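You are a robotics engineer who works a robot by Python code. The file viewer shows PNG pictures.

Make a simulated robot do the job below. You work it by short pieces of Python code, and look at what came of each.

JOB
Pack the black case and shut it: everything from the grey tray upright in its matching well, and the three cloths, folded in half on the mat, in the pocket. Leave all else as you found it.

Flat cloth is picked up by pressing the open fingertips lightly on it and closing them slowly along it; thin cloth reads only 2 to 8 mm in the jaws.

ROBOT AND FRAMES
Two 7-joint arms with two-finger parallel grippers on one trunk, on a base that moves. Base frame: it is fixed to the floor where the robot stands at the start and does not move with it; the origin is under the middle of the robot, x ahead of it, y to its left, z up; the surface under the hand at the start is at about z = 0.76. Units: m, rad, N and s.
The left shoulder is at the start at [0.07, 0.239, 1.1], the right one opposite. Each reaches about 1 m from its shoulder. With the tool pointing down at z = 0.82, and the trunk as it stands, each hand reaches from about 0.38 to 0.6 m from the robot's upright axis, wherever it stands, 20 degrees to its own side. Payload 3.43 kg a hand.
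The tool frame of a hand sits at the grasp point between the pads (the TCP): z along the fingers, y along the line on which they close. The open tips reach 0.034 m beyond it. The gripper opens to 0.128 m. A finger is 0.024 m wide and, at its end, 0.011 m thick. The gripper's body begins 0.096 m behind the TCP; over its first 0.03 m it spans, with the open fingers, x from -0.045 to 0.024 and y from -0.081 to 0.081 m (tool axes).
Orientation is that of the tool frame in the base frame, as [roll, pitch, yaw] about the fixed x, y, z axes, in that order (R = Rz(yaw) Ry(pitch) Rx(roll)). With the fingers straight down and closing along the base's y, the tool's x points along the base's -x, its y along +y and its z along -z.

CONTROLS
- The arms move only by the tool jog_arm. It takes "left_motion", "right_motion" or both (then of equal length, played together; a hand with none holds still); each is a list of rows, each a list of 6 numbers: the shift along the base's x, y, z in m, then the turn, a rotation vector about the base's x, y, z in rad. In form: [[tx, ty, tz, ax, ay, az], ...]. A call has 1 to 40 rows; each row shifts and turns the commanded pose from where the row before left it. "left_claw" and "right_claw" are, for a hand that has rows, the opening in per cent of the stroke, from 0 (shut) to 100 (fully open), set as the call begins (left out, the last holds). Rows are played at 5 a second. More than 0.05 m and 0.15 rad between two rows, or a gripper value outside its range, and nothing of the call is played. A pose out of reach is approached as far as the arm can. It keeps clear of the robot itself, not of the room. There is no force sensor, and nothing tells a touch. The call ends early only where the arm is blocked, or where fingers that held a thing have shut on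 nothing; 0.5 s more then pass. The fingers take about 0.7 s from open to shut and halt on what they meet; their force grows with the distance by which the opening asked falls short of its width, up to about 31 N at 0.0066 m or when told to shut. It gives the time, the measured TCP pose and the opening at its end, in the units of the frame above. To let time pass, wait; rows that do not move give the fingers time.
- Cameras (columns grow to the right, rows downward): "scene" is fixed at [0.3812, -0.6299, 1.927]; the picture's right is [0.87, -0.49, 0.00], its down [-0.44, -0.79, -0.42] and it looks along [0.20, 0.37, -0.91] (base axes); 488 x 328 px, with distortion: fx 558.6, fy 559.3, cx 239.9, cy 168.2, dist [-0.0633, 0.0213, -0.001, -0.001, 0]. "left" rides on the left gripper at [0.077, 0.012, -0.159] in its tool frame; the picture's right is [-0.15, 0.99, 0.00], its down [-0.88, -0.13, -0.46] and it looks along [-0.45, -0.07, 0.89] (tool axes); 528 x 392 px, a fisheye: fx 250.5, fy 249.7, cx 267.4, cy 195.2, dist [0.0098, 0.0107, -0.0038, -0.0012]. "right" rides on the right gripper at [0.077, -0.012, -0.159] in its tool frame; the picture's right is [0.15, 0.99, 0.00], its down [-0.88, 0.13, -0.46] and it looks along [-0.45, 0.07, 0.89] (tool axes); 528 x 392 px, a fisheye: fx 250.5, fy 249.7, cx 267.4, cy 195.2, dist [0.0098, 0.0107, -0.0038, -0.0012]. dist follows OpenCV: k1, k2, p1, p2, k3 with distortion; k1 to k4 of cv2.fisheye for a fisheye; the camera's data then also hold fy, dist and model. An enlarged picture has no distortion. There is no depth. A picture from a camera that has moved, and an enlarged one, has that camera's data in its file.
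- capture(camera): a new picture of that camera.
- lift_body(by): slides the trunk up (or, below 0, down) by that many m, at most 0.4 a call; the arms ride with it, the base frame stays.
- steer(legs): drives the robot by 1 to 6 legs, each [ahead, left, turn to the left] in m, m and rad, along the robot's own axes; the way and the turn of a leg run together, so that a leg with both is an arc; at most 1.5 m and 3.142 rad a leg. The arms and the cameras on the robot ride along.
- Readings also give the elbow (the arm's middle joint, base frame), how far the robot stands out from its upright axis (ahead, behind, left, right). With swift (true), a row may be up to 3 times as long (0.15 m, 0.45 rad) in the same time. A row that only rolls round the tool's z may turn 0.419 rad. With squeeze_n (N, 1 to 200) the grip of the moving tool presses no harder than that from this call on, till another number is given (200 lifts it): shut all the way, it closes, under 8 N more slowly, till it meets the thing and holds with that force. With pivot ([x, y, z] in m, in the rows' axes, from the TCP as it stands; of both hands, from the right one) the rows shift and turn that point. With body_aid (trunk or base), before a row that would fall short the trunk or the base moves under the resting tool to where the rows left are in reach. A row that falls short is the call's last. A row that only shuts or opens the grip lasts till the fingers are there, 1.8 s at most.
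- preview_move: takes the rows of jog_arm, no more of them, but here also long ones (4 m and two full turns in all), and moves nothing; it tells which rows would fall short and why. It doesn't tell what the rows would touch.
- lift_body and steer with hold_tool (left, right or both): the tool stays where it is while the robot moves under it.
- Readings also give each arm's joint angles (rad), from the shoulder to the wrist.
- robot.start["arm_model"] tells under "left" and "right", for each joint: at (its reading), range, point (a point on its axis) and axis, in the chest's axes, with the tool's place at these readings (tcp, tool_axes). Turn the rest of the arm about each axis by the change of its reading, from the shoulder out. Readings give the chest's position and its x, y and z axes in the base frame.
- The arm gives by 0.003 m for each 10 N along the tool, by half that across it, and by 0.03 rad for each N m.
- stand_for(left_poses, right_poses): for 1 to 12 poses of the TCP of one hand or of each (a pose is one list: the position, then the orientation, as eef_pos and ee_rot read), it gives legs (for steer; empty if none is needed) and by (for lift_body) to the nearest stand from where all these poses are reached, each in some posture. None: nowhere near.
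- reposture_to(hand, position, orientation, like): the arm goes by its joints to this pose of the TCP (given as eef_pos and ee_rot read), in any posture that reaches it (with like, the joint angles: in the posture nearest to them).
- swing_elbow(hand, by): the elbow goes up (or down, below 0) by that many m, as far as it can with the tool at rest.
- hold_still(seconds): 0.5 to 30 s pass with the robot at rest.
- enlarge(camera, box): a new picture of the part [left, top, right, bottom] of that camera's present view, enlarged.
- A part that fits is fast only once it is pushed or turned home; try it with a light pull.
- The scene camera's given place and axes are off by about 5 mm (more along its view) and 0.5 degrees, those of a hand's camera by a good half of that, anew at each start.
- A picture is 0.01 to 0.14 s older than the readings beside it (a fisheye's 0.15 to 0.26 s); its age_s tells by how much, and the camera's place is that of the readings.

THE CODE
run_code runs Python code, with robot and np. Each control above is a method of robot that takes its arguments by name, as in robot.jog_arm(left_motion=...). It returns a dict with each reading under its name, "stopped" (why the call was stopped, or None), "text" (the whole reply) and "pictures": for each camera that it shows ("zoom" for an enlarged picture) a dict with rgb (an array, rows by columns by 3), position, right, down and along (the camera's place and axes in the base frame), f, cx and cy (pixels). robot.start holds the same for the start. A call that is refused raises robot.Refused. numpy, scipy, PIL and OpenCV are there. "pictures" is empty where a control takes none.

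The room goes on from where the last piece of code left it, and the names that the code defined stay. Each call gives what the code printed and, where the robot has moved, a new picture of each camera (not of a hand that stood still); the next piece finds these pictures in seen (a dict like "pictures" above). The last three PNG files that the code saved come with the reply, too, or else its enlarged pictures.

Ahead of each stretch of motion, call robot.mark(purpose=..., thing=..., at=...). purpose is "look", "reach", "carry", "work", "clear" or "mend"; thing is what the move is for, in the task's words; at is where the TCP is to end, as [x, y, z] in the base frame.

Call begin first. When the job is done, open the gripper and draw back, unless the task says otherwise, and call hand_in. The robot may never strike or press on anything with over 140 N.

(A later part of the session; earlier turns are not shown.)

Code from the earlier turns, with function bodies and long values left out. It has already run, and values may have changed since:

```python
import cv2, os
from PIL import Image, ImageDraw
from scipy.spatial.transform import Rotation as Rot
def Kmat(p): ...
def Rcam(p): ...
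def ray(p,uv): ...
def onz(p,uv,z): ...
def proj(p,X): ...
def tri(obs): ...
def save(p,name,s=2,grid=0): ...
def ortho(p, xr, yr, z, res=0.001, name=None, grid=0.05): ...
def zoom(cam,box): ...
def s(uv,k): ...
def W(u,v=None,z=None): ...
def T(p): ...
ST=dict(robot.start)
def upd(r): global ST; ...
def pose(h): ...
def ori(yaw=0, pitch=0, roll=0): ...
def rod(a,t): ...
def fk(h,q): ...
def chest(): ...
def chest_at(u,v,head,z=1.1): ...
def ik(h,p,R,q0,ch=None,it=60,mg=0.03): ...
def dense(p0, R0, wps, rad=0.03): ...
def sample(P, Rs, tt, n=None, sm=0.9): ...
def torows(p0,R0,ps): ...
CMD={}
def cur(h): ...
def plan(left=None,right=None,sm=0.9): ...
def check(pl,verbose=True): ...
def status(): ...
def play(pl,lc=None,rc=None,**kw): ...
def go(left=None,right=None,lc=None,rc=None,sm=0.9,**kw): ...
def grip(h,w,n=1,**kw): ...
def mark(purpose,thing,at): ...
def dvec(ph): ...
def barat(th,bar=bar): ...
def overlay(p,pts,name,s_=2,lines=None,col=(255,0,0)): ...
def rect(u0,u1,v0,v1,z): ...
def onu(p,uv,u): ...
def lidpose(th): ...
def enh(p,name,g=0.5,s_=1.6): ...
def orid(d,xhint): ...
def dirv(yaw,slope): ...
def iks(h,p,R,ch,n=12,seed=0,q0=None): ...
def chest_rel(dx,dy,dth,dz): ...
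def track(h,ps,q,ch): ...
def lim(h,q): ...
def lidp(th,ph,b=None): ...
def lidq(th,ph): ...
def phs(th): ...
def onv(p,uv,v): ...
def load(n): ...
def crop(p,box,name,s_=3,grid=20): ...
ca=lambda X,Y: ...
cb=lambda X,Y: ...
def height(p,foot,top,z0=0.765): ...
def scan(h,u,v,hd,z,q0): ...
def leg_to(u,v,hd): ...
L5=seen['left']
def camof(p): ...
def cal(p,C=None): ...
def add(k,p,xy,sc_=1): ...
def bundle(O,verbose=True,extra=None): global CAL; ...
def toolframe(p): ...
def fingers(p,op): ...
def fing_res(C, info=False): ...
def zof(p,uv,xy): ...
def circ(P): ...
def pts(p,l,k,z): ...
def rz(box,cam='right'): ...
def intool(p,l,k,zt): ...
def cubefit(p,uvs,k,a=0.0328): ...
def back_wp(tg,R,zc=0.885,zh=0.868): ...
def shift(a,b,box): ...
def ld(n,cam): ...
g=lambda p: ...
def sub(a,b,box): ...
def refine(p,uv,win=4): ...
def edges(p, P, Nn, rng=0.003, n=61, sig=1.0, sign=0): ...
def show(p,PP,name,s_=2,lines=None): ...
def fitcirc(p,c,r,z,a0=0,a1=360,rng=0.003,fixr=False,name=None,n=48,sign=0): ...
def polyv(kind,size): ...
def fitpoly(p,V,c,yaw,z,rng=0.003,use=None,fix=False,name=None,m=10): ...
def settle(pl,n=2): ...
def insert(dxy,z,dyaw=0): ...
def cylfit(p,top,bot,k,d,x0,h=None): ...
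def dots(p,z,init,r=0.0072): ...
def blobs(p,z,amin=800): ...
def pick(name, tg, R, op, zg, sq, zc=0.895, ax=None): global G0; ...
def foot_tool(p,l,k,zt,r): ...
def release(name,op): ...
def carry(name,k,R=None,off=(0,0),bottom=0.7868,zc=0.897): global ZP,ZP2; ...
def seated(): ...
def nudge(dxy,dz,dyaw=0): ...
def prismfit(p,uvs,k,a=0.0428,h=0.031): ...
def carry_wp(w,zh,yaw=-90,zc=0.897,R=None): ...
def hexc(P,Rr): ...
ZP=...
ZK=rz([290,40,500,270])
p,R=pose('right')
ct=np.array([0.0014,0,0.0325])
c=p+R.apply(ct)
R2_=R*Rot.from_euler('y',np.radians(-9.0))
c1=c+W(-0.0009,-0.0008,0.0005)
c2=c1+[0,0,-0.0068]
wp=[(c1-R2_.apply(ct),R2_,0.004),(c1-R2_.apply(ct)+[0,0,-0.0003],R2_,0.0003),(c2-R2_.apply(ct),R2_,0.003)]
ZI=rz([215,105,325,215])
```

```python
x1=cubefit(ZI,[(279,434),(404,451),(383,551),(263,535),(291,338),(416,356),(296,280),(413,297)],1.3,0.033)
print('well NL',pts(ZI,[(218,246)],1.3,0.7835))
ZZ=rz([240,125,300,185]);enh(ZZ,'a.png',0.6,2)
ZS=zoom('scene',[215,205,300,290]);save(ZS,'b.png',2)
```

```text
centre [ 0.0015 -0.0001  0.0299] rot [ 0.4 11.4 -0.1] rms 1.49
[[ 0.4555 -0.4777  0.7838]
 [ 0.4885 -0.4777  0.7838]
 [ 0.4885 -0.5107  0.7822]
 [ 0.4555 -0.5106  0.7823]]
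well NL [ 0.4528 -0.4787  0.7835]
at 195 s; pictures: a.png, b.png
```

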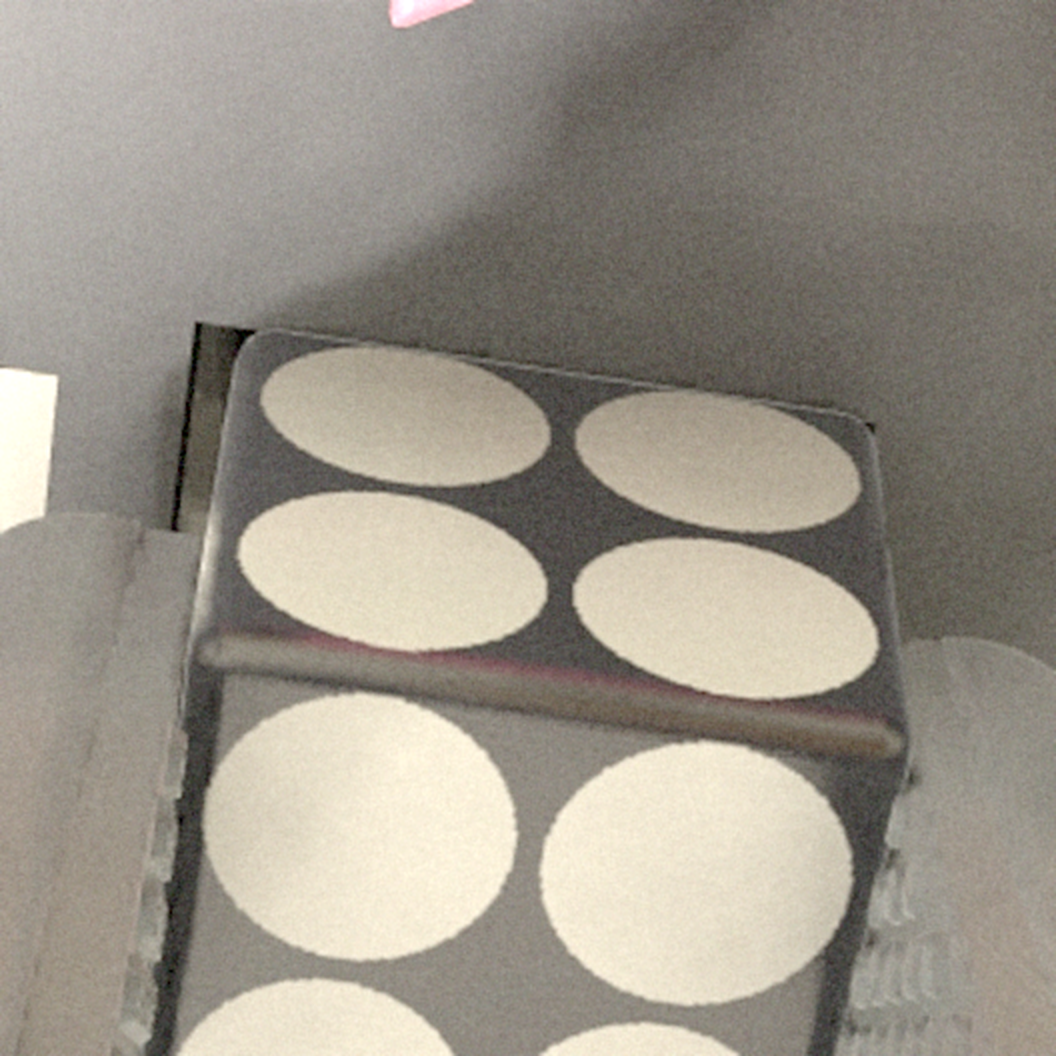

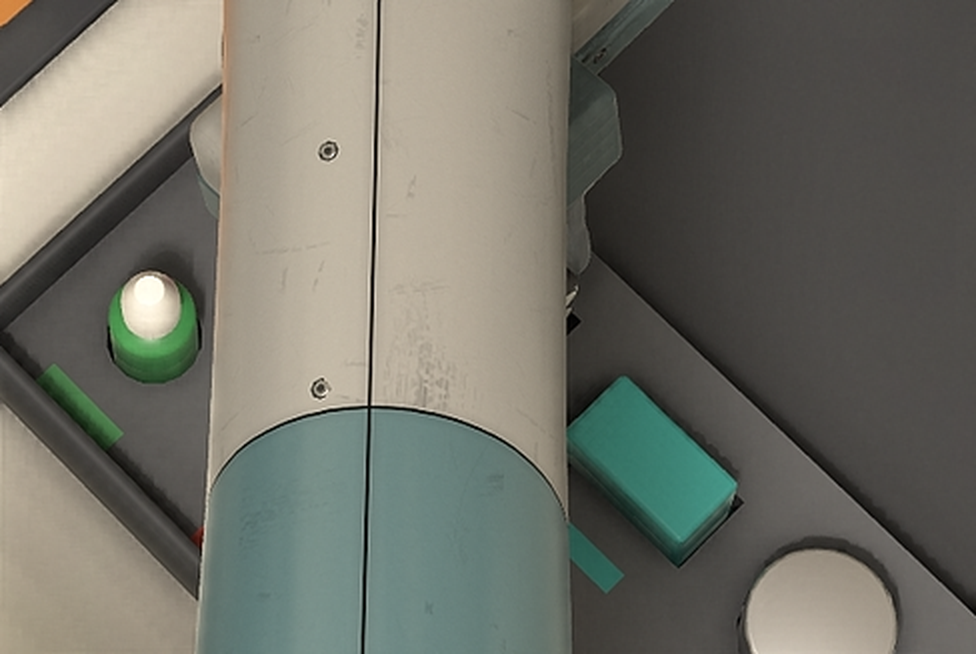

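```python
p,R=pose('right');ft=np.array([0.0015,0,0.0299])+0.0165*np.array([np.sin(np.radians(11.4)),0,np.cos(np.radians(11.4))]);c=p+R.apply(ft)
R2_=R*Rot.from_euler('y',np.radians(-1.8))
c1=c+W(-0.0011,-0.0029,0.002)
p1=c1-R2_.apply(ft)
mark('mend','white cube',p1+[0,0,-0.01])
r=play({'right':[(p+W(-0.0005,-0.001,0.002),R),(p1,R2_),(p1,R2_),(p1,R2_)]});status()
ZZ=rz([240,125,300,185]);enh(ZZ,'a.png',0.6,1.5)
```

```text
left T [0.5361 0.3251 0.8728] open 0.0 elbow [0.362 0.577 1.259] q [ 2.35  0.98 -2.55  2.26  1.72 -1.1   1.04] dev  
right T [ 0.4707 -0.4925  0.832 ] open 0.033 elbow [ 0.206 -0.663  1.096] q [ 1.56  1.44 -1.66  2.25 -1.78  1.61 -0.78] dev [0.4 0.8 0.2] 0.002
t 196.3 base [0.0754 0.0032] head -2.2 chest z 1.0997 stopped None
at 196 s; pictures: scene, a.png
```

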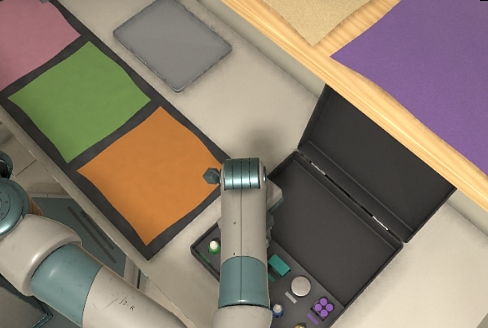

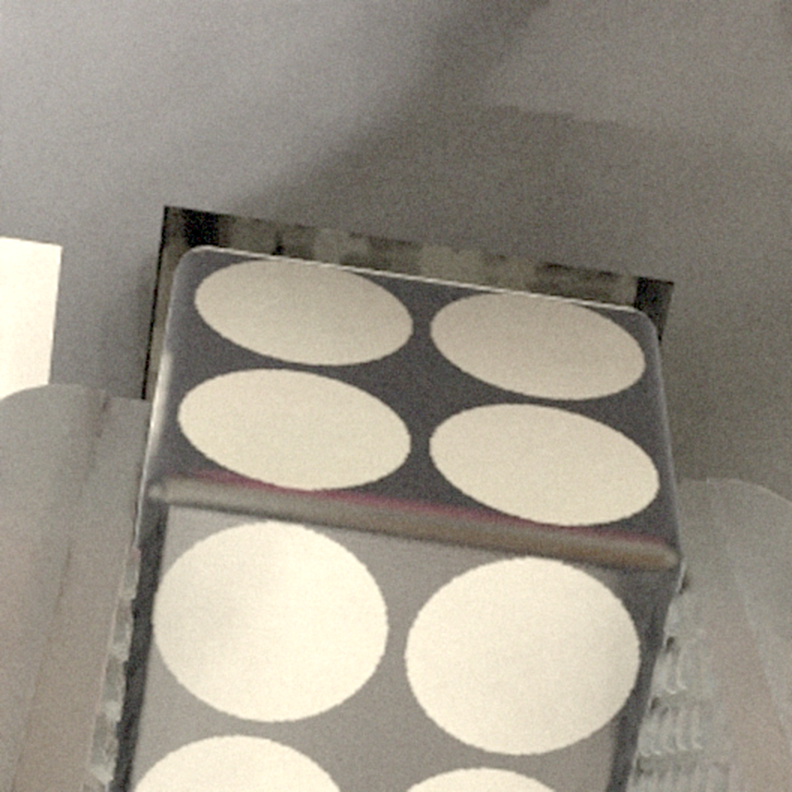

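```python
insert((0.0,-0.00035),T(cur('right')[0])[2]-0.0102)
ZZ=rz([240,125,300,185]);enh(ZZ,'a.png',0.6,1.2)
```

```text
left T [0.5362 0.3251 0.8725] open 0.0 elbow [0.363 0.576 1.26 ] q [ 2.34  0.98 -2.55  2.26  1.71 -1.09  1.04] dev  
right T [ 0.4711 -0.4933  0.8216] open 0.033 elbow [ 0.207 -0.663  1.097] q [ 1.57  1.43 -1.72  2.25 -1.8   1.58 -0.78] dev [ 0.8  0.4 -0. ] 0.002
t 197.2 base [0.0754 0.0032] head -2.2 chest z 1.1016 stopped None
at 197 s; pictures: scene, right, a.png
```

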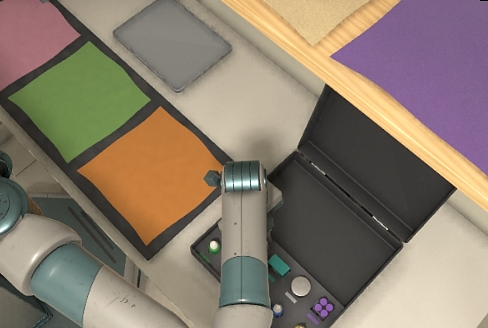

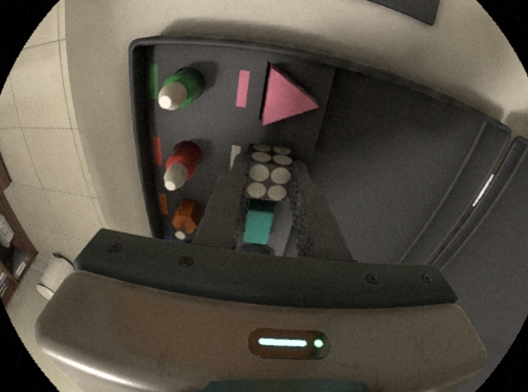

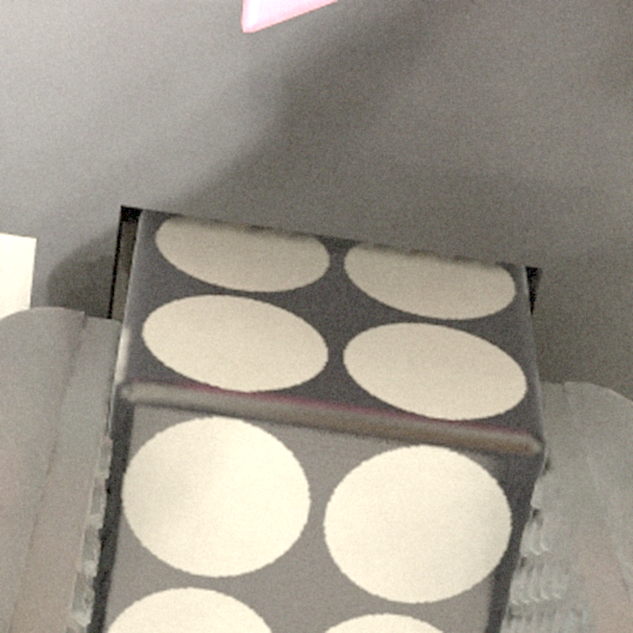

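```python
SCn=robot.capture(camera='scene')['pictures']['scene']
def orthoT(p,ur,vr,z,res=0.001,name=None,grid=0.05):
    us=np.arange(ur[1],ur[0],-res);vs=np.arange(vr[1],vr[0],-res);V,U=np.meshgrid(vs,us)
    uv=proj(cal(p),W(np.c_[U.ravel(),V.ravel(),np.full(U.size,z)])).astype(np.float32).reshape(len(us),len(vs),2)
    im=cv2.remap(p['rgb'],uv[...,0],uv[...,1],cv2.INTER_CUBIC)
    if name:
        I=Image.fromarray(im);d=ImageDraw.Draw(I,'RGBA')
        for x in np.arange(np.ceil(ur[0]/grid)*grid,ur[1],grid):
            v=(ur[1]-x)/res;d.line([(0,v),(I.width,v)],fill=(0,255,255,60));d.text((2,v-10),'%.2f'%x,fill=(255,255,0))
        for y in np.arange(np.ceil(vr[0]/grid)*grid,vr[1],grid):
            u=(vr[1]-y)/res;d.line([(u,0),(u,I.height)],fill=(0,255,255,60));d.text((u+2,2),'%.2f'%y,fill=(255,255,0))
        I.save(name)
    return im
orthoT(L5,(0.24,0.64),(-0.38,0.70),0.768,0.0009,'a.png');orthoT(SCn,(0.24,0.64),(-0.38,0.55),0.768,0.0008,'b.png')
zz=ld([n for n in sorted(f[:-4] for f in os.listdir('pics') if f.endswith('zoom.png')) if np.linalg.norm(load(n)['position']-L5['position'])<1e-4][-1],'left')
print('wall foot',pts(zz,[(105,100),(112,400)],1.5,0.0),'skirting top',pts(zz,[(120,100),(128,400)],1.5,0.08))
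print('pocket',pts(ZK,[(127,352),(50,665)],2,0.7835),'back floor',pts(ZK,[(685,475),(385,965)],2,0.766),'back rim',pts(ZK,[(827,490),(485,978)],2,0.804),'hinge',pts(ZK,[(738,650),(652,771)],2,0.805))
```

```text
wall foot [[-0.3892  0.6488  0.    ]
 [ 0.0156  0.6367  0.    ]] skirting top [[-0.3319  0.6514  0.08  ]
 [ 0.0465  0.6491  0.08  ]]
pocket [[ 0.5064 -0.4046  0.7835]
 [ 0.506  -0.491   0.7835]] back floor [[ 0.6856 -0.409   0.766 ]
 [ 0.6842 -0.6093  0.766 ]] back rim [[ 0.6847 -0.409   0.804 ]
 [ 0.6846 -0.5778  0.804 ]] hinge [[ 0.6899 -0.4506  0.805 ]
 [ 0.69   -0.4896  0.805 ]]
at 197 s; pictures: a.png, b.png
```

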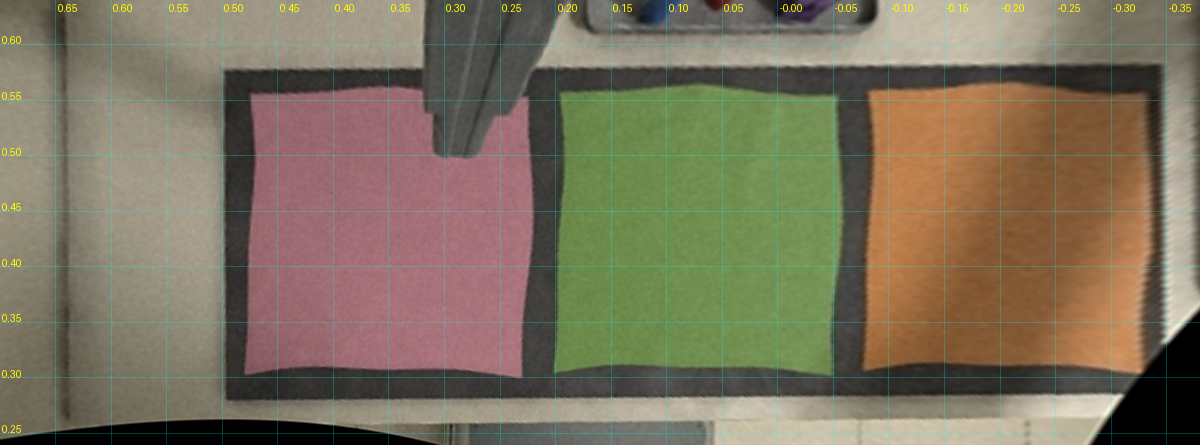

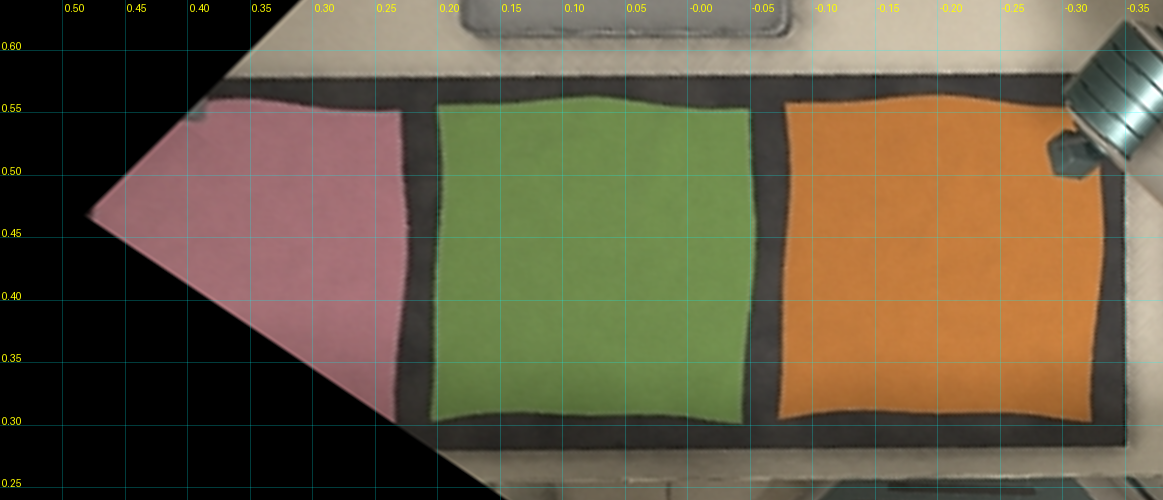

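```python
def geo(h,u,v,hd,z,p,pitch):
    c,s_=np.cos(np.radians(hd)),np.sin(np.radians(hd));sg=1 if h=='left' else -1
    S=np.array([u+0.072*c-sg*0.239*s_,v+0.072*s_+sg*0.239*c,z]);Wp=np.array(p)-0.236*dvec(pitch);d=Wp-S;D=np.linalg.norm(d)
    if D>0.765 or D<0.1:return D,9,-9
    e=d/D;a=(0.43**2-0.338**2+D*D)/(2*D);r_=np.sqrt(max(0.43**2-a*a,0));out=sg*np.array([-s_,c,0])
    return D,S[1]+a*e[1]+r_*np.sqrt(1-e[1]**2),np.degrees(np.arcsin(np.clip((a*(e@out)+r_*np.sqrt(1-(e@out)**2))/0.43,-1,1)))
def search(vc,seq,hds,zs=(1.1,),top=4,vs=None):
    res=[]
    for hd in hds:
      for z in zs:
        for u in np.arange(-0.25,0.09,0.02):
            for v in (np.arange(-0.5,0.1,0.02) if vs is None else vs):
                m=9
                for (pu,pz,ph) in seq:
                    for h,sg in(('left',1),('right',-1)):
                        D,ev,ab=geo(h,u,v,hd,z,(pu,vc+sg*0.102,pz),ph)
                        m=min(m,D-0.30,0.755-D,(ab+18)/200,(0.585-ev) if h=='left' else 9)
                res.append((round(m,3),round(u,2),round(v,2),hd,z))
    res.sort(reverse=True);return res[:top]
NF=lambda ph:[(0.327,0.80,0),(0.42,0.92,-ph/2),(0.55,0.81,-ph),(0.44,0.8,0),(0.44,0.975,0)]
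FN=lambda ph:[(0.53,0.80,0),(0.44,0.92,ph/2),(0.31,0.81,ph),(0.42,0.8,0),(0.42,0.975,0)]
for nm,vc in(('green',0.077),('pink',0.353),('orange',-0.2)):
    for lab,seq in(('NF40',NF(40)),('NF20',NF(20)),('NF0',NF(0)),('FN40',FN(40)),('FN20',FN(20))):
        print(nm,lab,'hd0',search(vc,seq,[0],top=1),'any',search(vc,seq,[0,15,30,45],top=2))
print('pocket',search(-0.56,[(0.66,0.96,20),(0.53,0.81,20)],[0],top=3),search(-0.56,[(0.66,0.96,20),(0.53,0.81,20)],[0],top=1,vs=[-0.3]),search(-0.56,[(0.66,0.96,20),(0.53,0.81,20)],[-20],top=1,vs=[-0.2]))
```

```text
green NF40 hd0 [(np.float64(0.039), np.float64(-0.05), np.float64(0.08), 0, 1.1)] any [(np.float64(0.046), np.float64(0.01), np.float64(-0.22), 15, 1.1), (np.float64(0.044), np.float64(0.07), np.float64(-0.2), 30, 1.1)]
green NF20 hd0 [(np.float64(0.069), np.float64(-0.09), np.float64(0.08), 0, 1.1)] any [(np.float64(0.084), np.float64(0.05), np.float64(-0.26), 30, 1.1), (np.float64(0.083), np.float64(0.05), np.float64(-0.24), 30, 1.1)]
green NF0 hd0 [(np.float64(0.085), np.float64(-0.13), np.float64(-0.06), 0, 1.1)] any [(np.float64(0.117), np.float64(-0.09), np.float64(-0.14), 15, 1.1), (np.float64(0.116), np.float64(0.01), np.float64(-0.26), 30, 1.1)]
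green FN40 hd0 [(np.float64(0.05), np.float64(-0.23), np.float64(0.08), 0, 1.1)] any [(np.float64(0.067), np.float64(0.01), np.float64(-0.28), 45, 1.1), (np.float64(0.063), np.float64(0.01), np.float64(-0.3), 45, 1.1)]
green FN20 hd0 [(np.float64(0.069), np.float64(-0.19), np.float64(0.08), 0, 1.1)] any [(np.float64(0.086), np.float64(-0.05), np.float64(-0.24), 30, 1.1), (np.float64(0.085), np.float64(-0.05), np.float64(-0.26), 30, 1.1)]
pink NF40 hd0 [(np.float64(-0.062), np.float64(0.05), np.float64(-0.02), 0, 1.1)] any [(np.float64(-0.008), np.float64(0.07), np.float64(-0.08), 30, 1.1), (np.float64(-0.009), np.float64(0.07), np.float64(-0.1), 30, 1.1)]
pink NF20 hd0 [(np.float64(-0.051), np.float64(-0.03), np.float64(-0.04), 0, 1.1)] any [(np.float64(0.03), np.float64(0.05), np.float64(-0.12), 30, 1.1), (np.float64(0.021), np.float64(0.07), np.float64(-0.12), 30, 1.1)]
pink NF0 hd0 [(np.float64(-0.051), np.float64(-0.13), np.float64(-0.02), 0, 1.1)] any [(np.float64(0.057), np.float64(0.07), np.float64(-0.12), 45, 1.1), (np.float64(0.047), np.float64(0.07), np.float64(-0.14), 45, 1.1)]
pink FN40 hd0 [(np.float64(-0.061), np.float64(-0.11), np.float64(-0.02), 0, 1.1)] any [(np.float64(0.033), np.float64(0.03), np.float64(-0.1), 45, 1.1), (np.float64(0.031), np.float64(0.01), np.float64(-0.1), 45, 1.1)]
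pink FN20 hd0 [(np.float64(-0.054), np.float64(-0.11), np.float64(-0.04), 0, 1.1)] any [(np.float64(0.055), np.float64(0.05), np.float64(-0.12), 45, 1.1), (np.float64(0.046), np.float64(0.05), np.float64(-0.14), 45, 1.1)]
orange NF40 hd0 [(np.float64(0.04), np.float64(-0.05), np.float64(-0.2), 0, 1.1)] any [(np.float64(0.046), np.float64(0.01), np.float64(-0.5), 15, 1.1), (np.float64(0.044), np.float64(0.07), np.float64(-0.48), 30, 1.1)]
orange NF20 hd0 [(np.float64(0.077), np.float64(-0.09), np.float64(-0.2), 0, 1.1)] any [(np.float64(0.08), np.float64(-0.03), np.float64(-0.5), 15, 1.1), (np.float64(0.079), np.float64(-0.03), np.float64(-0.48), 15, 1.1)]
orange NF0 hd0 [(np.float64(0.114), np.float64(-0.13), np.float64(-0.2), 0, 1.1)] any [(np.float64(0.118), np.float64(-0.09), np.float64(-0.4), 15, 1.1), (np.float64(0.116), np.float64(-0.09), np.float64(-0.42), 15, 1.1)]
orange FN40 hd0 [(np.float64(0.051), np.float64(-0.23), np.float64(-0.2), 0, 1.1)] any [(np.float64(0.056), np.float64(-0.09), np.float64(-0.5), 30, 1.1), (np.float64(0.054), np.float64(-0.15), np.float64(-0.5), 15, 1.1)]
orange FN20 hd0 [(np.float64(0.08), np.float64(-0.19), np.float64(-0.2), 0, 1.1)] any [(np.float64(0.082), np.float64(-0.13), np.float64(-0.48), 15, 1.1), (np.float64(0.081), np.float64(-0.13), np.float64(-0.5), 15, 1.1)]
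pocket [(np.float64(0.14), np.float64(-0.07), np.float64(-0.5), 0, 1.1), (np.float64(0.139), np.float64(-0.05), np.float64(-0.5), 0, 1.1), (np.float64(0.136), np.float64(-0.05), np.float64(-0.48), 0, 1.1)] [(np.float64(0.046), np.float64(0.03), -0.3, 0, 1.1)] [(np.float64(0.099), np.float64(-0.01), -0.2, -20, 1.1)]
at 197 s; pictures: none, as the robot has not moved
```

```python
release('white cube',0.044)
p,R=cur('right');t=T(p)
r=go(right=[(W(t[0],t[1],0.875),R,0.04),(W(0.46,-0.40,0.91),ori(-107))])
lg=leg_to(0.0,-0.14,15);print(lg)
mark('reach','green cloth',W(0.327,-0.025,0.80))
r=upd(robot.steer(legs=[lg]));CMD.clear();status();print(ST['stands out'])
ZS=zoom('scene',[185,205,345,328]);save(ZS,'c.png',2)
```

```text
[-0.09119743508193118, -0.13448568153517826, 0.30105206811824214]
left T [0.3427 0.307  0.8723] open 0.0 elbow [0.101 0.495 1.258] q [ 2.35  0.98 -2.55  2.26  1.72 -1.1   1.03] dev  
right T [ 0.486  -0.4079  0.9099] open 0.044 elbow [ 0.35  -0.718  1.12 ] q [ 1.76  1.36 -1.62  2.35 -1.45  1.64 -0.32] dev  
t 201.9 base [-0.0041 -0.1426] head 15.3 chest z 1.0986 stopped None
[0.51, 0.3, 0.67, 0.72]
at 202 s; pictures: scene, right, left, c.png
```

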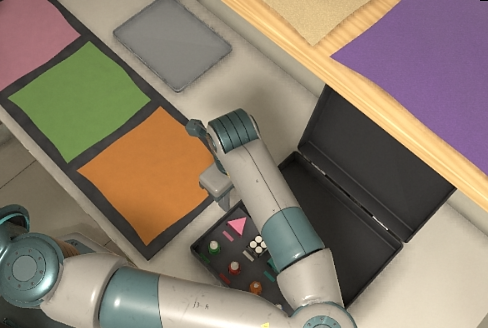

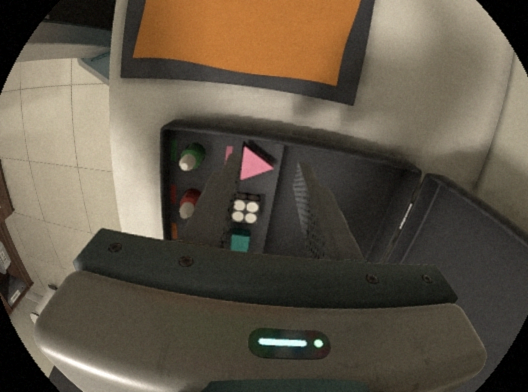

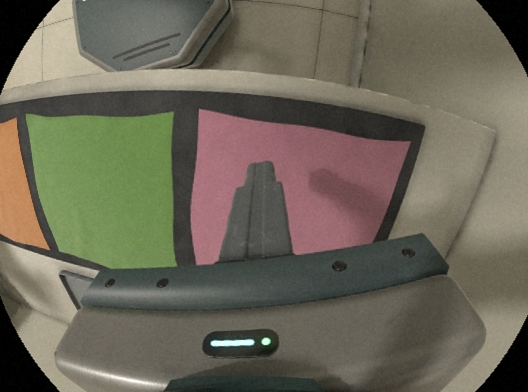

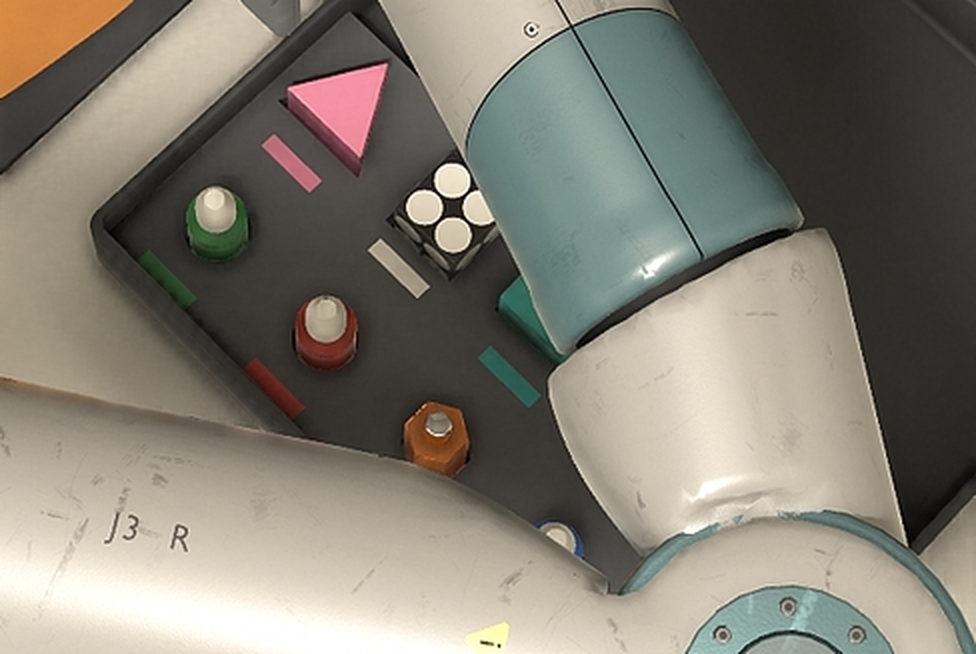

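```python
import inspect
status()
s=robot.capture(camera='scene')['pictures']['scene']
save(s,'a.png',2)
```

```text
left T [0.3427 0.307  0.8723] open 0.0 elbow [0.101 0.495 1.258] q [ 2.35  0.98 -2.55  2.26  1.72 -1.1   1.03] dev  
right T [ 0.486  -0.4079  0.9099] open 0.044 elbow [ 0.35  -0.718  1.12 ] q [ 1.76  1.36 -1.62  2.35 -1.45  1.64 -0.32] dev  
t 201.9 base [-0.0041 -0.1426] head 15.3 chest z 1.0986 stopped None
at 202 s; pictures: a.png
```

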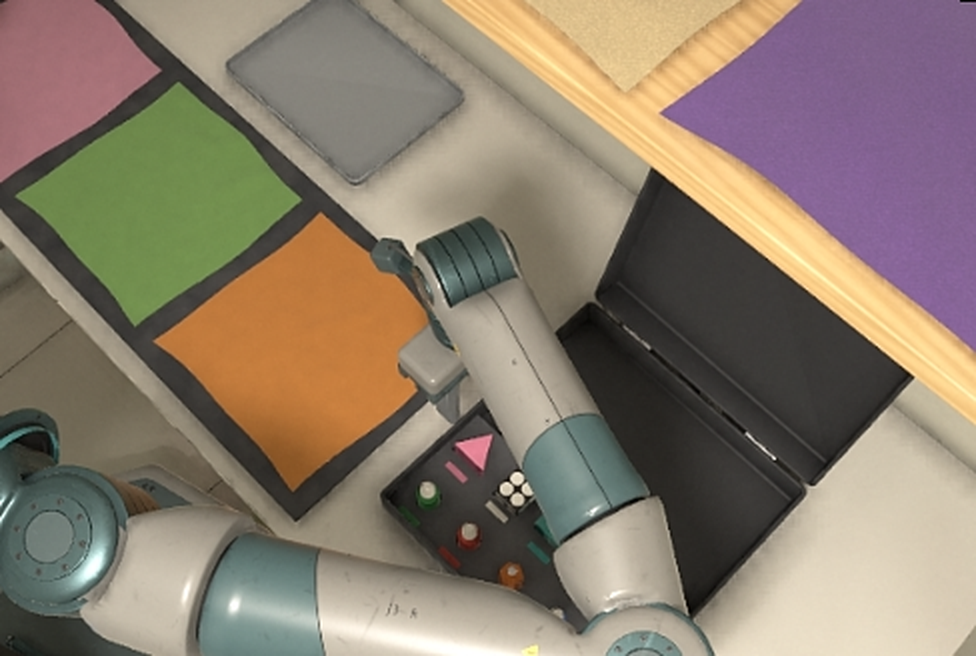

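```python
pl=plan(left=[(W(0.335,0.22,0.87),ori(-60)),(W(0.333,0.178,0.825),ori(-90))],right=[(W(0.42,-0.2,0.91),ori(-90)),(W(0.335,-0.04,0.87),ori(-90)),(W(0.331,-0.022,0.825),ori(-90))])
check(pl)
```

```text
left 16 rows; ikerr 0.0002 q [ 2.09  0.69 -2.37  2.42  1.51 -0.99 -0.26] elbow end [0.23  0.44  1.248] max [0.23  0.496 1.268] wrist max [0.342 0.305 1.108]
right 16 rows; ikerr 0.0001 q [ 1.6   0.17 -1.72  2.27 -1.64  1.44  0.8 ] elbow end [ 0.547 -0.278  1.108] max [ 0.551 -0.278  1.157] wrist max [ 0.483 -0.022  1.146]
every row is in reach
at 202 s; pictures: scene
```

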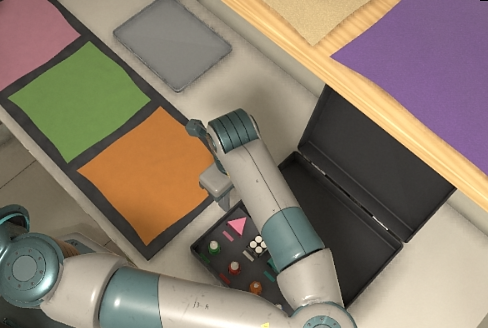

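```python
mark('reach','green cloth',W(0.333,0.178,0.80))
play(settle(pl),lc=0.044,rc=0.044,squeeze_n=200);status()
L=robot.capture(camera='left')['pictures']['left'];L['cam']='left'
Rr=robot.capture(camera='right')['pictures']['right'];Rr['cam']='right'
save(L,'a.png',2,50);save(Rr,'b.png',2,50)
```

```text
left T [0.3324 0.1793 0.8248] open 0.0444 elbow [0.216 0.469 1.19 ] q [ 1.92  0.81 -2.13  2.43  1.5  -1.19 -0.26] dev [-0.6  1.3 -0.2] 0.003
right T [ 0.3302 -0.0221  0.8249] open 0.044 elbow [ 0.547 -0.276  1.107] q [ 1.6   0.16 -1.71  2.28 -1.64  1.45  0.82] dev [-0.8 -0.1 -0.1] 0.004
t 206.3 base [-0.004  -0.1425] head 15.3 chest z 1.0978 stopped None
at 206 s; pictures: scene, right, left, a.png, b.png
```

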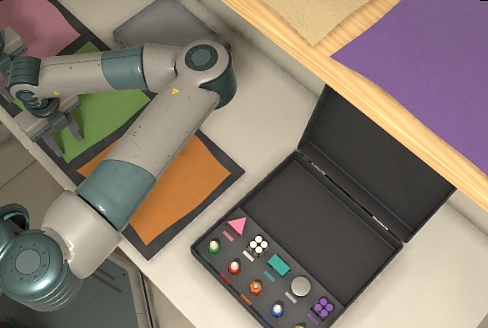

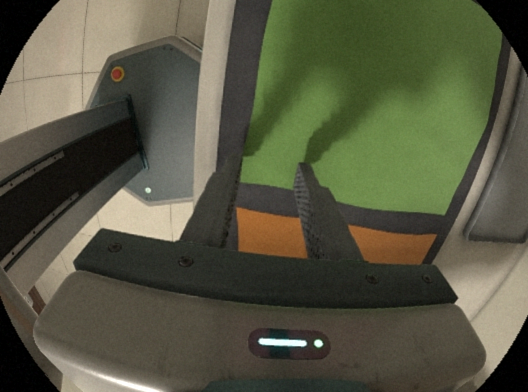

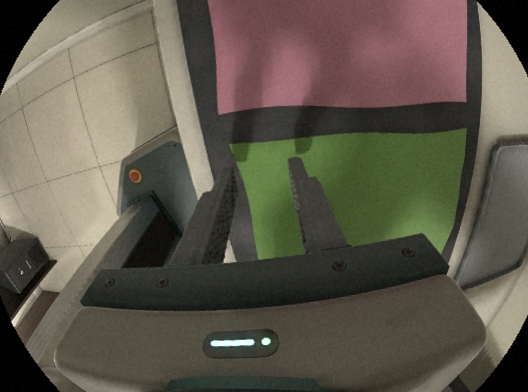

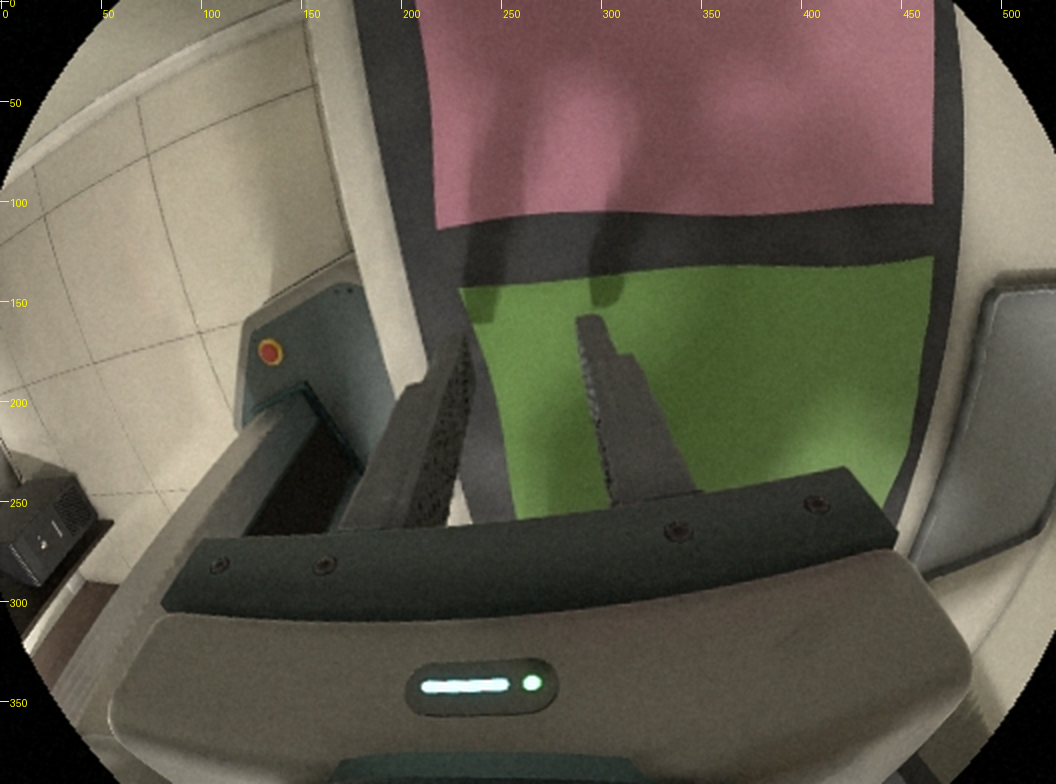

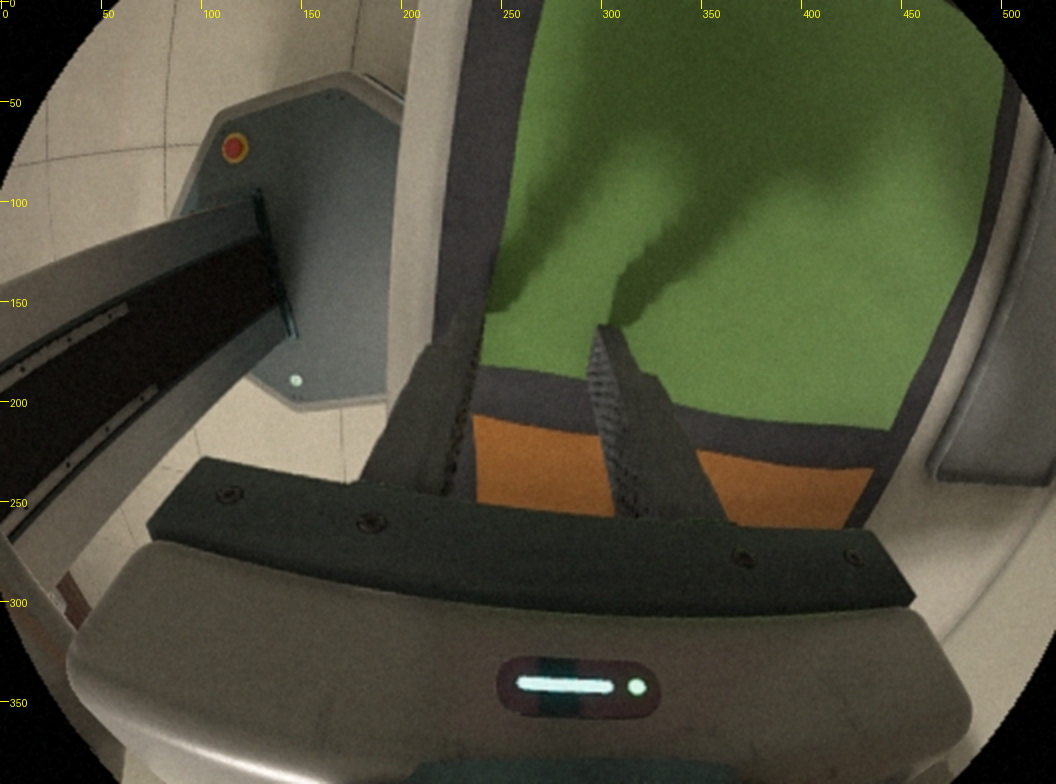

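```python
orthoT(L,(0.27,0.59),(0.08,0.30),0.768,0.0004,'a.png',0.02)
orthoT(Rr,(0.27,0.59),(-0.10,0.20),0.768,0.0004,'b.png',0.02)
z=zoom('scene',[185,205,345,328]);save(z,'c.png',1.5)
```

```text
at 206 s; pictures: a.png, b.png, c.png
```

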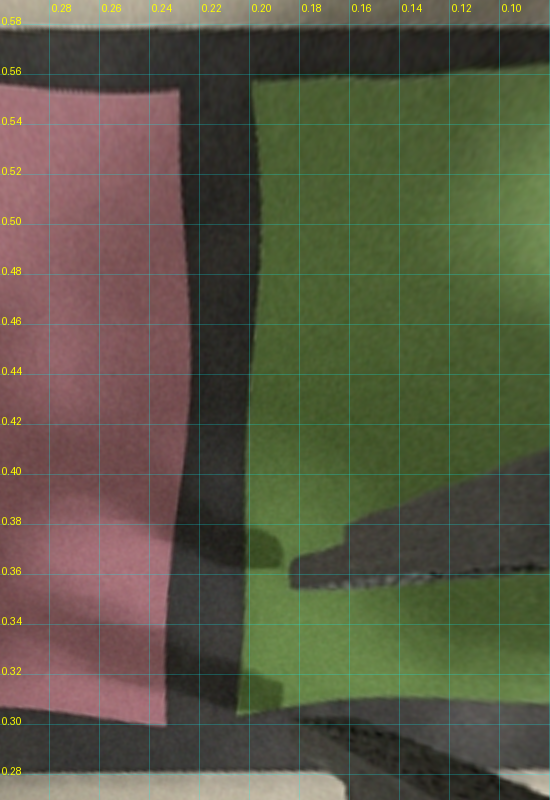

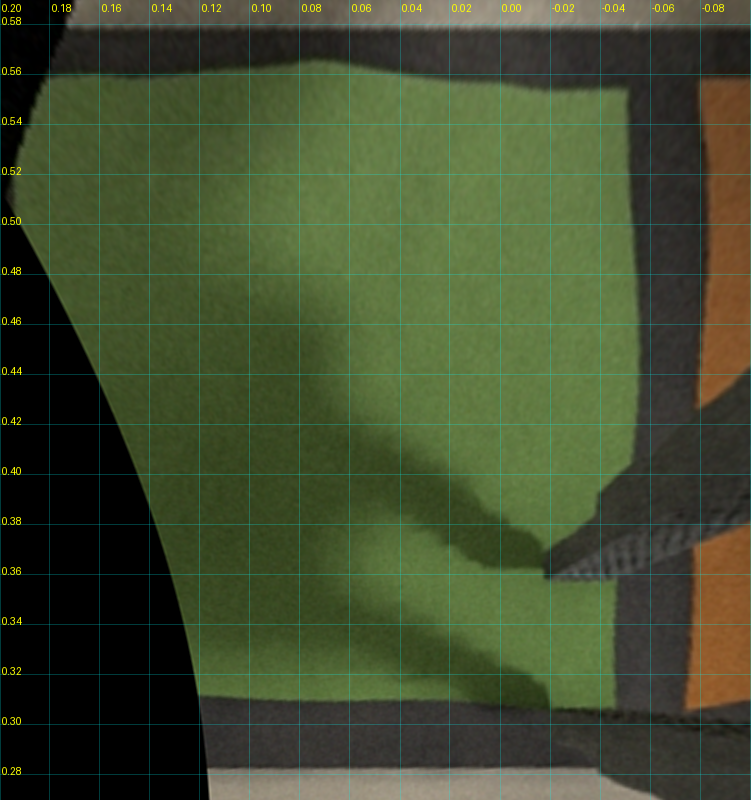

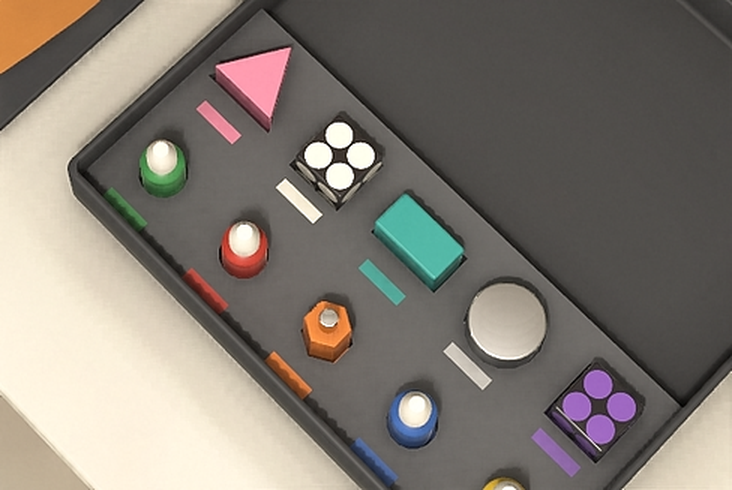

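```python
pl=plan(left=[(W(0.3365,0.177,0.806),ori(-90),0.02),(W(0.3365,0.177,0.8003),ori(-90),0.005)],right=[(W(0.335,-0.022,0.806),ori(-90),0.02),(W(0.335,-0.022,0.8003),ori(-90),0.005)])
play(pl);status()
```

```text
left T [0.3354 0.1782 0.8018] open 0.0444 elbow [0.224 0.467 1.174] q [ 1.86  0.79 -2.15  2.41  1.43 -1.18 -0.25] dev [-1.1  1.2  1.5] 0.005
right T [ 0.3344 -0.0222  0.8018] open 0.044 elbow [ 0.549 -0.278  1.089] q [ 1.56  0.17 -1.75  2.27 -1.7   1.44  0.81] dev [-0.6 -0.2  1.5] 0.004
t 207.3 base [-0.004  -0.1425] head 15.3 chest z 1.098 stopped None
at 207 s; pictures: scene, right, left
```

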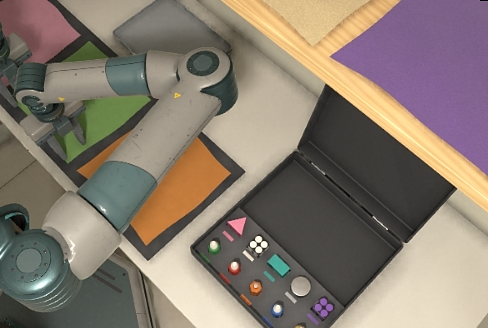

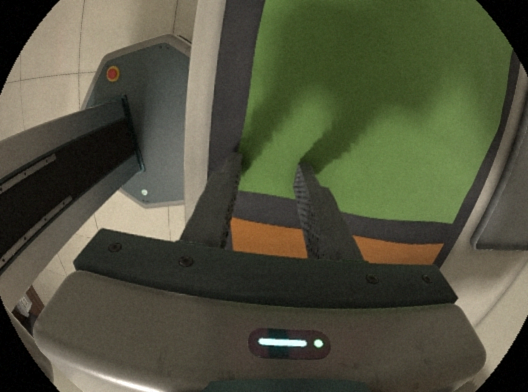

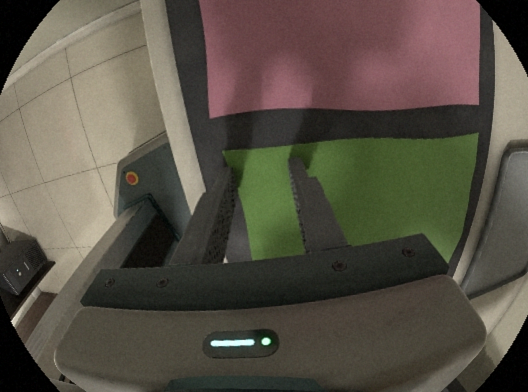

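```python
def both(w,n=1,**kw): return play({h:[cur(h)]*n for h in('left','right')},lc=w,rc=w,**kw)
def caps(box=[170,70,410,250],k=1.4):
    global L,Rr
    L=robot.capture(camera='left')['pictures']['left'];L['cam']='left'
    Rr=robot.capture(camera='right')['pictures']['right'];Rr['cam']='right'
    a=rz(box,'left');b=rz(box,'right')
    save(np.hstack([a['rgb'],b['rgb']]),'a.png',k)
mark('work','green cloth',W(0.336,0.177,0.80))
both(0,1,squeeze_n=7);status();caps()
```

```text
left T [0.336  0.1782 0.8018] open 0.0027 elbow [0.223 0.469 1.172] q [ 1.86  0.8  -2.15  2.41  1.43 -1.18 -0.26] dev [-0.5  1.2  1.5] 0.008
right T [ 0.334  -0.0219  0.8018] open 0.0036 elbow [ 0.548 -0.28   1.087] q [ 1.56  0.17 -1.75  2.26 -1.7   1.44  0.8 ] dev [-1.   0.1  1.5] 0.006
t 210.6 base [-0.004  -0.1425] head 15.3 chest z 1.0978 stopped None
at 211 s; pictures: scene, right, left, a.png
```

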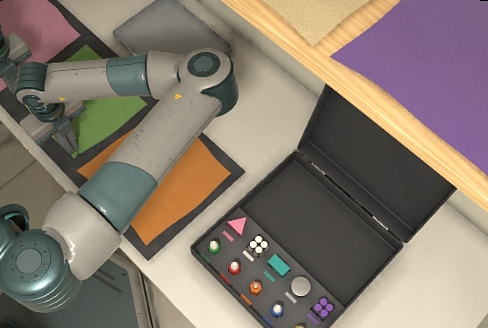

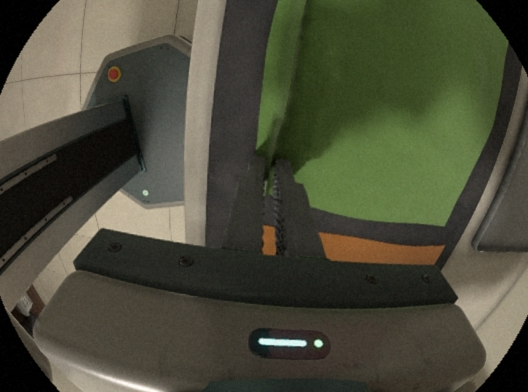

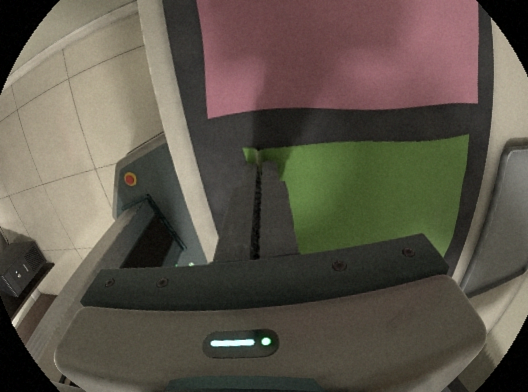

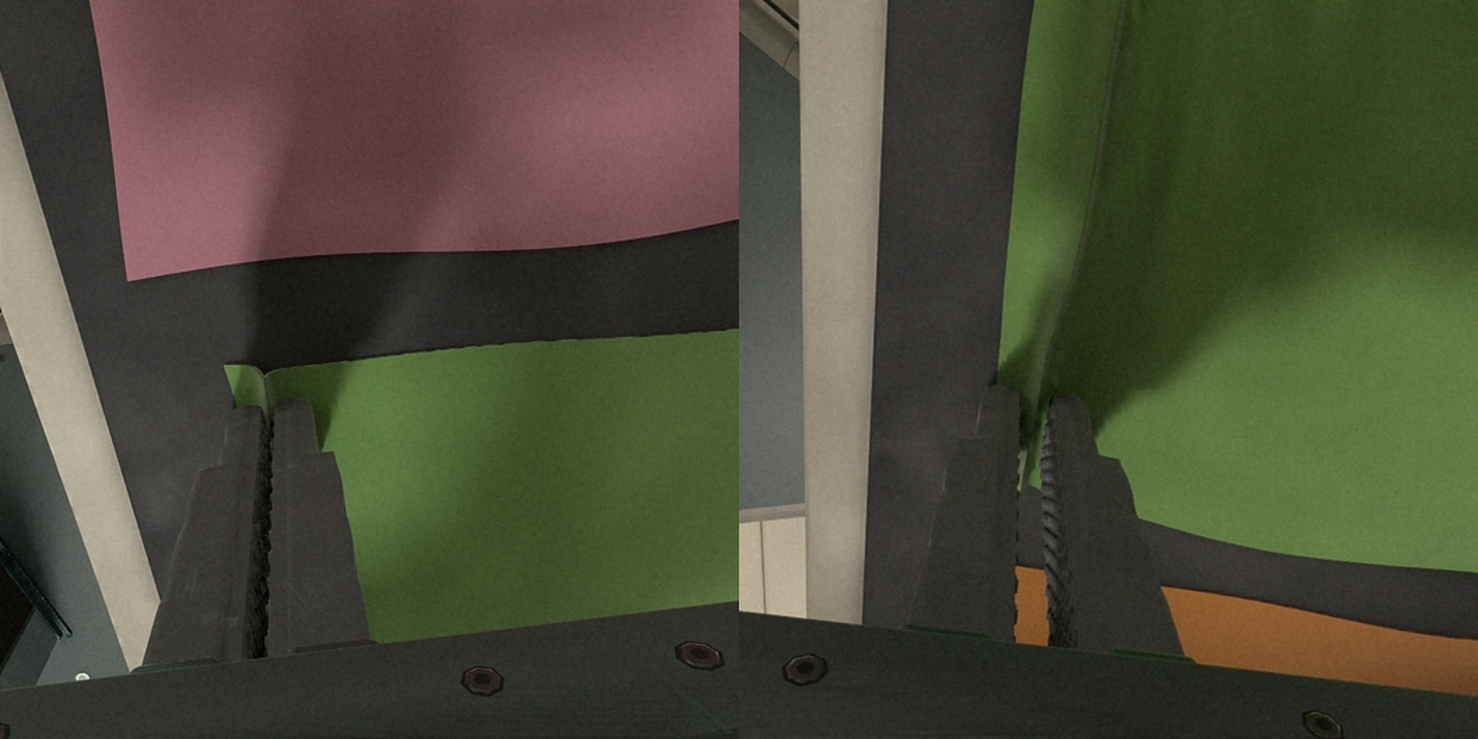

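```python
orthoT(L,(0.27,0.59),(0.08,0.30),0.768,0.0004,'a.png',0.02)
orthoT(Rr,(0.27,0.59),(-0.10,0.20),0.768,0.0004,'b.png',0.02)
```

```text
at 211 s; pictures: a.png, b.png
```

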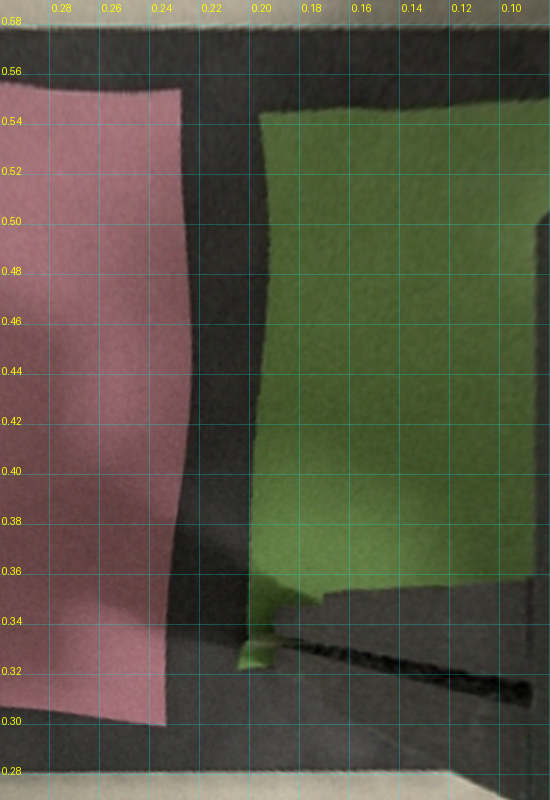

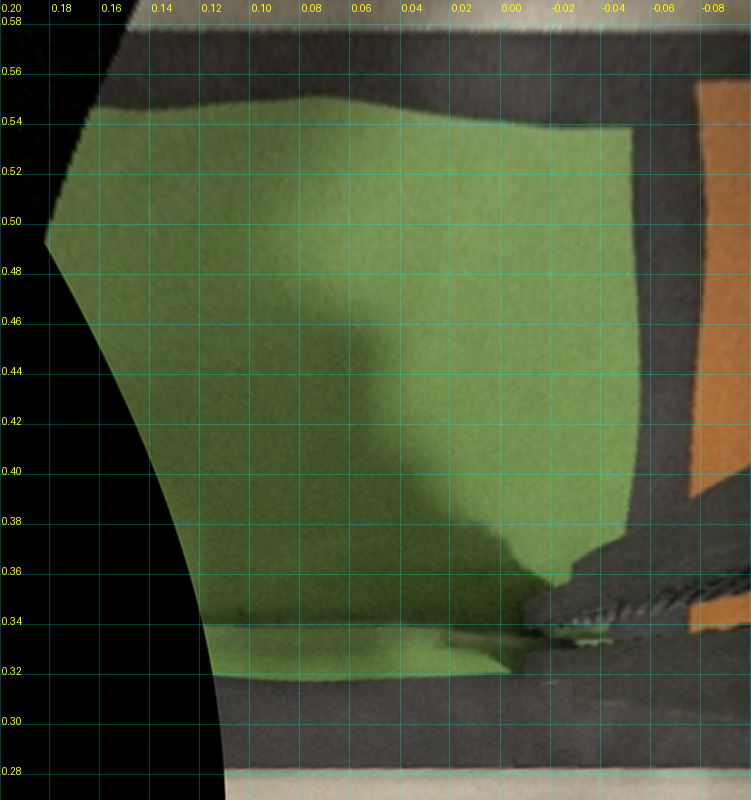

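```python
def tipw(u,v,z,p,yaw=-90):
    R=ori(yaw,p);return W(u,v,z)-0.034*R.apply([0,0,1]),R
def foldpath(u0,v0,ue,ve,pe=-30,sp=0.025):
    d=ue-u0;w=[]
    for f,z,p in((0.04,0.785,0.0),(0.18,0.815,0.1),(0.5,0.838,0.45),(0.83,0.815,0.85),(1,0.789,1)):
        w.append((*tipw(u0+f*d,v0+f*(ve-v0),z,p*pe),sp))
    return w
pl=plan(left=foldpath(0.3365,0.177,0.504,0.170),right=foldpath(0.335,-0.022,0.498,-0.028))
check(pl)
```

```text
left 12 rows; ikerr 0.0000 q [ 1.72  0.33 -2.06  1.31  2.13 -1.62 -0.99] elbow end [0.366 0.33  1.141] max [0.366 0.468 1.209] wrist max [0.639 0.177 1.097]
right 12 rows; ikerr 0.0002 q [ 1.46  0.35 -1.6   1.5  -1.16  1.58 -0.17] elbow end [ 0.551 -0.355  1.051] max [ 0.553 -0.282  1.117] wrist max [ 0.633 -0.022  1.097]
every row is in reach
at 211 s; pictures: scene
```

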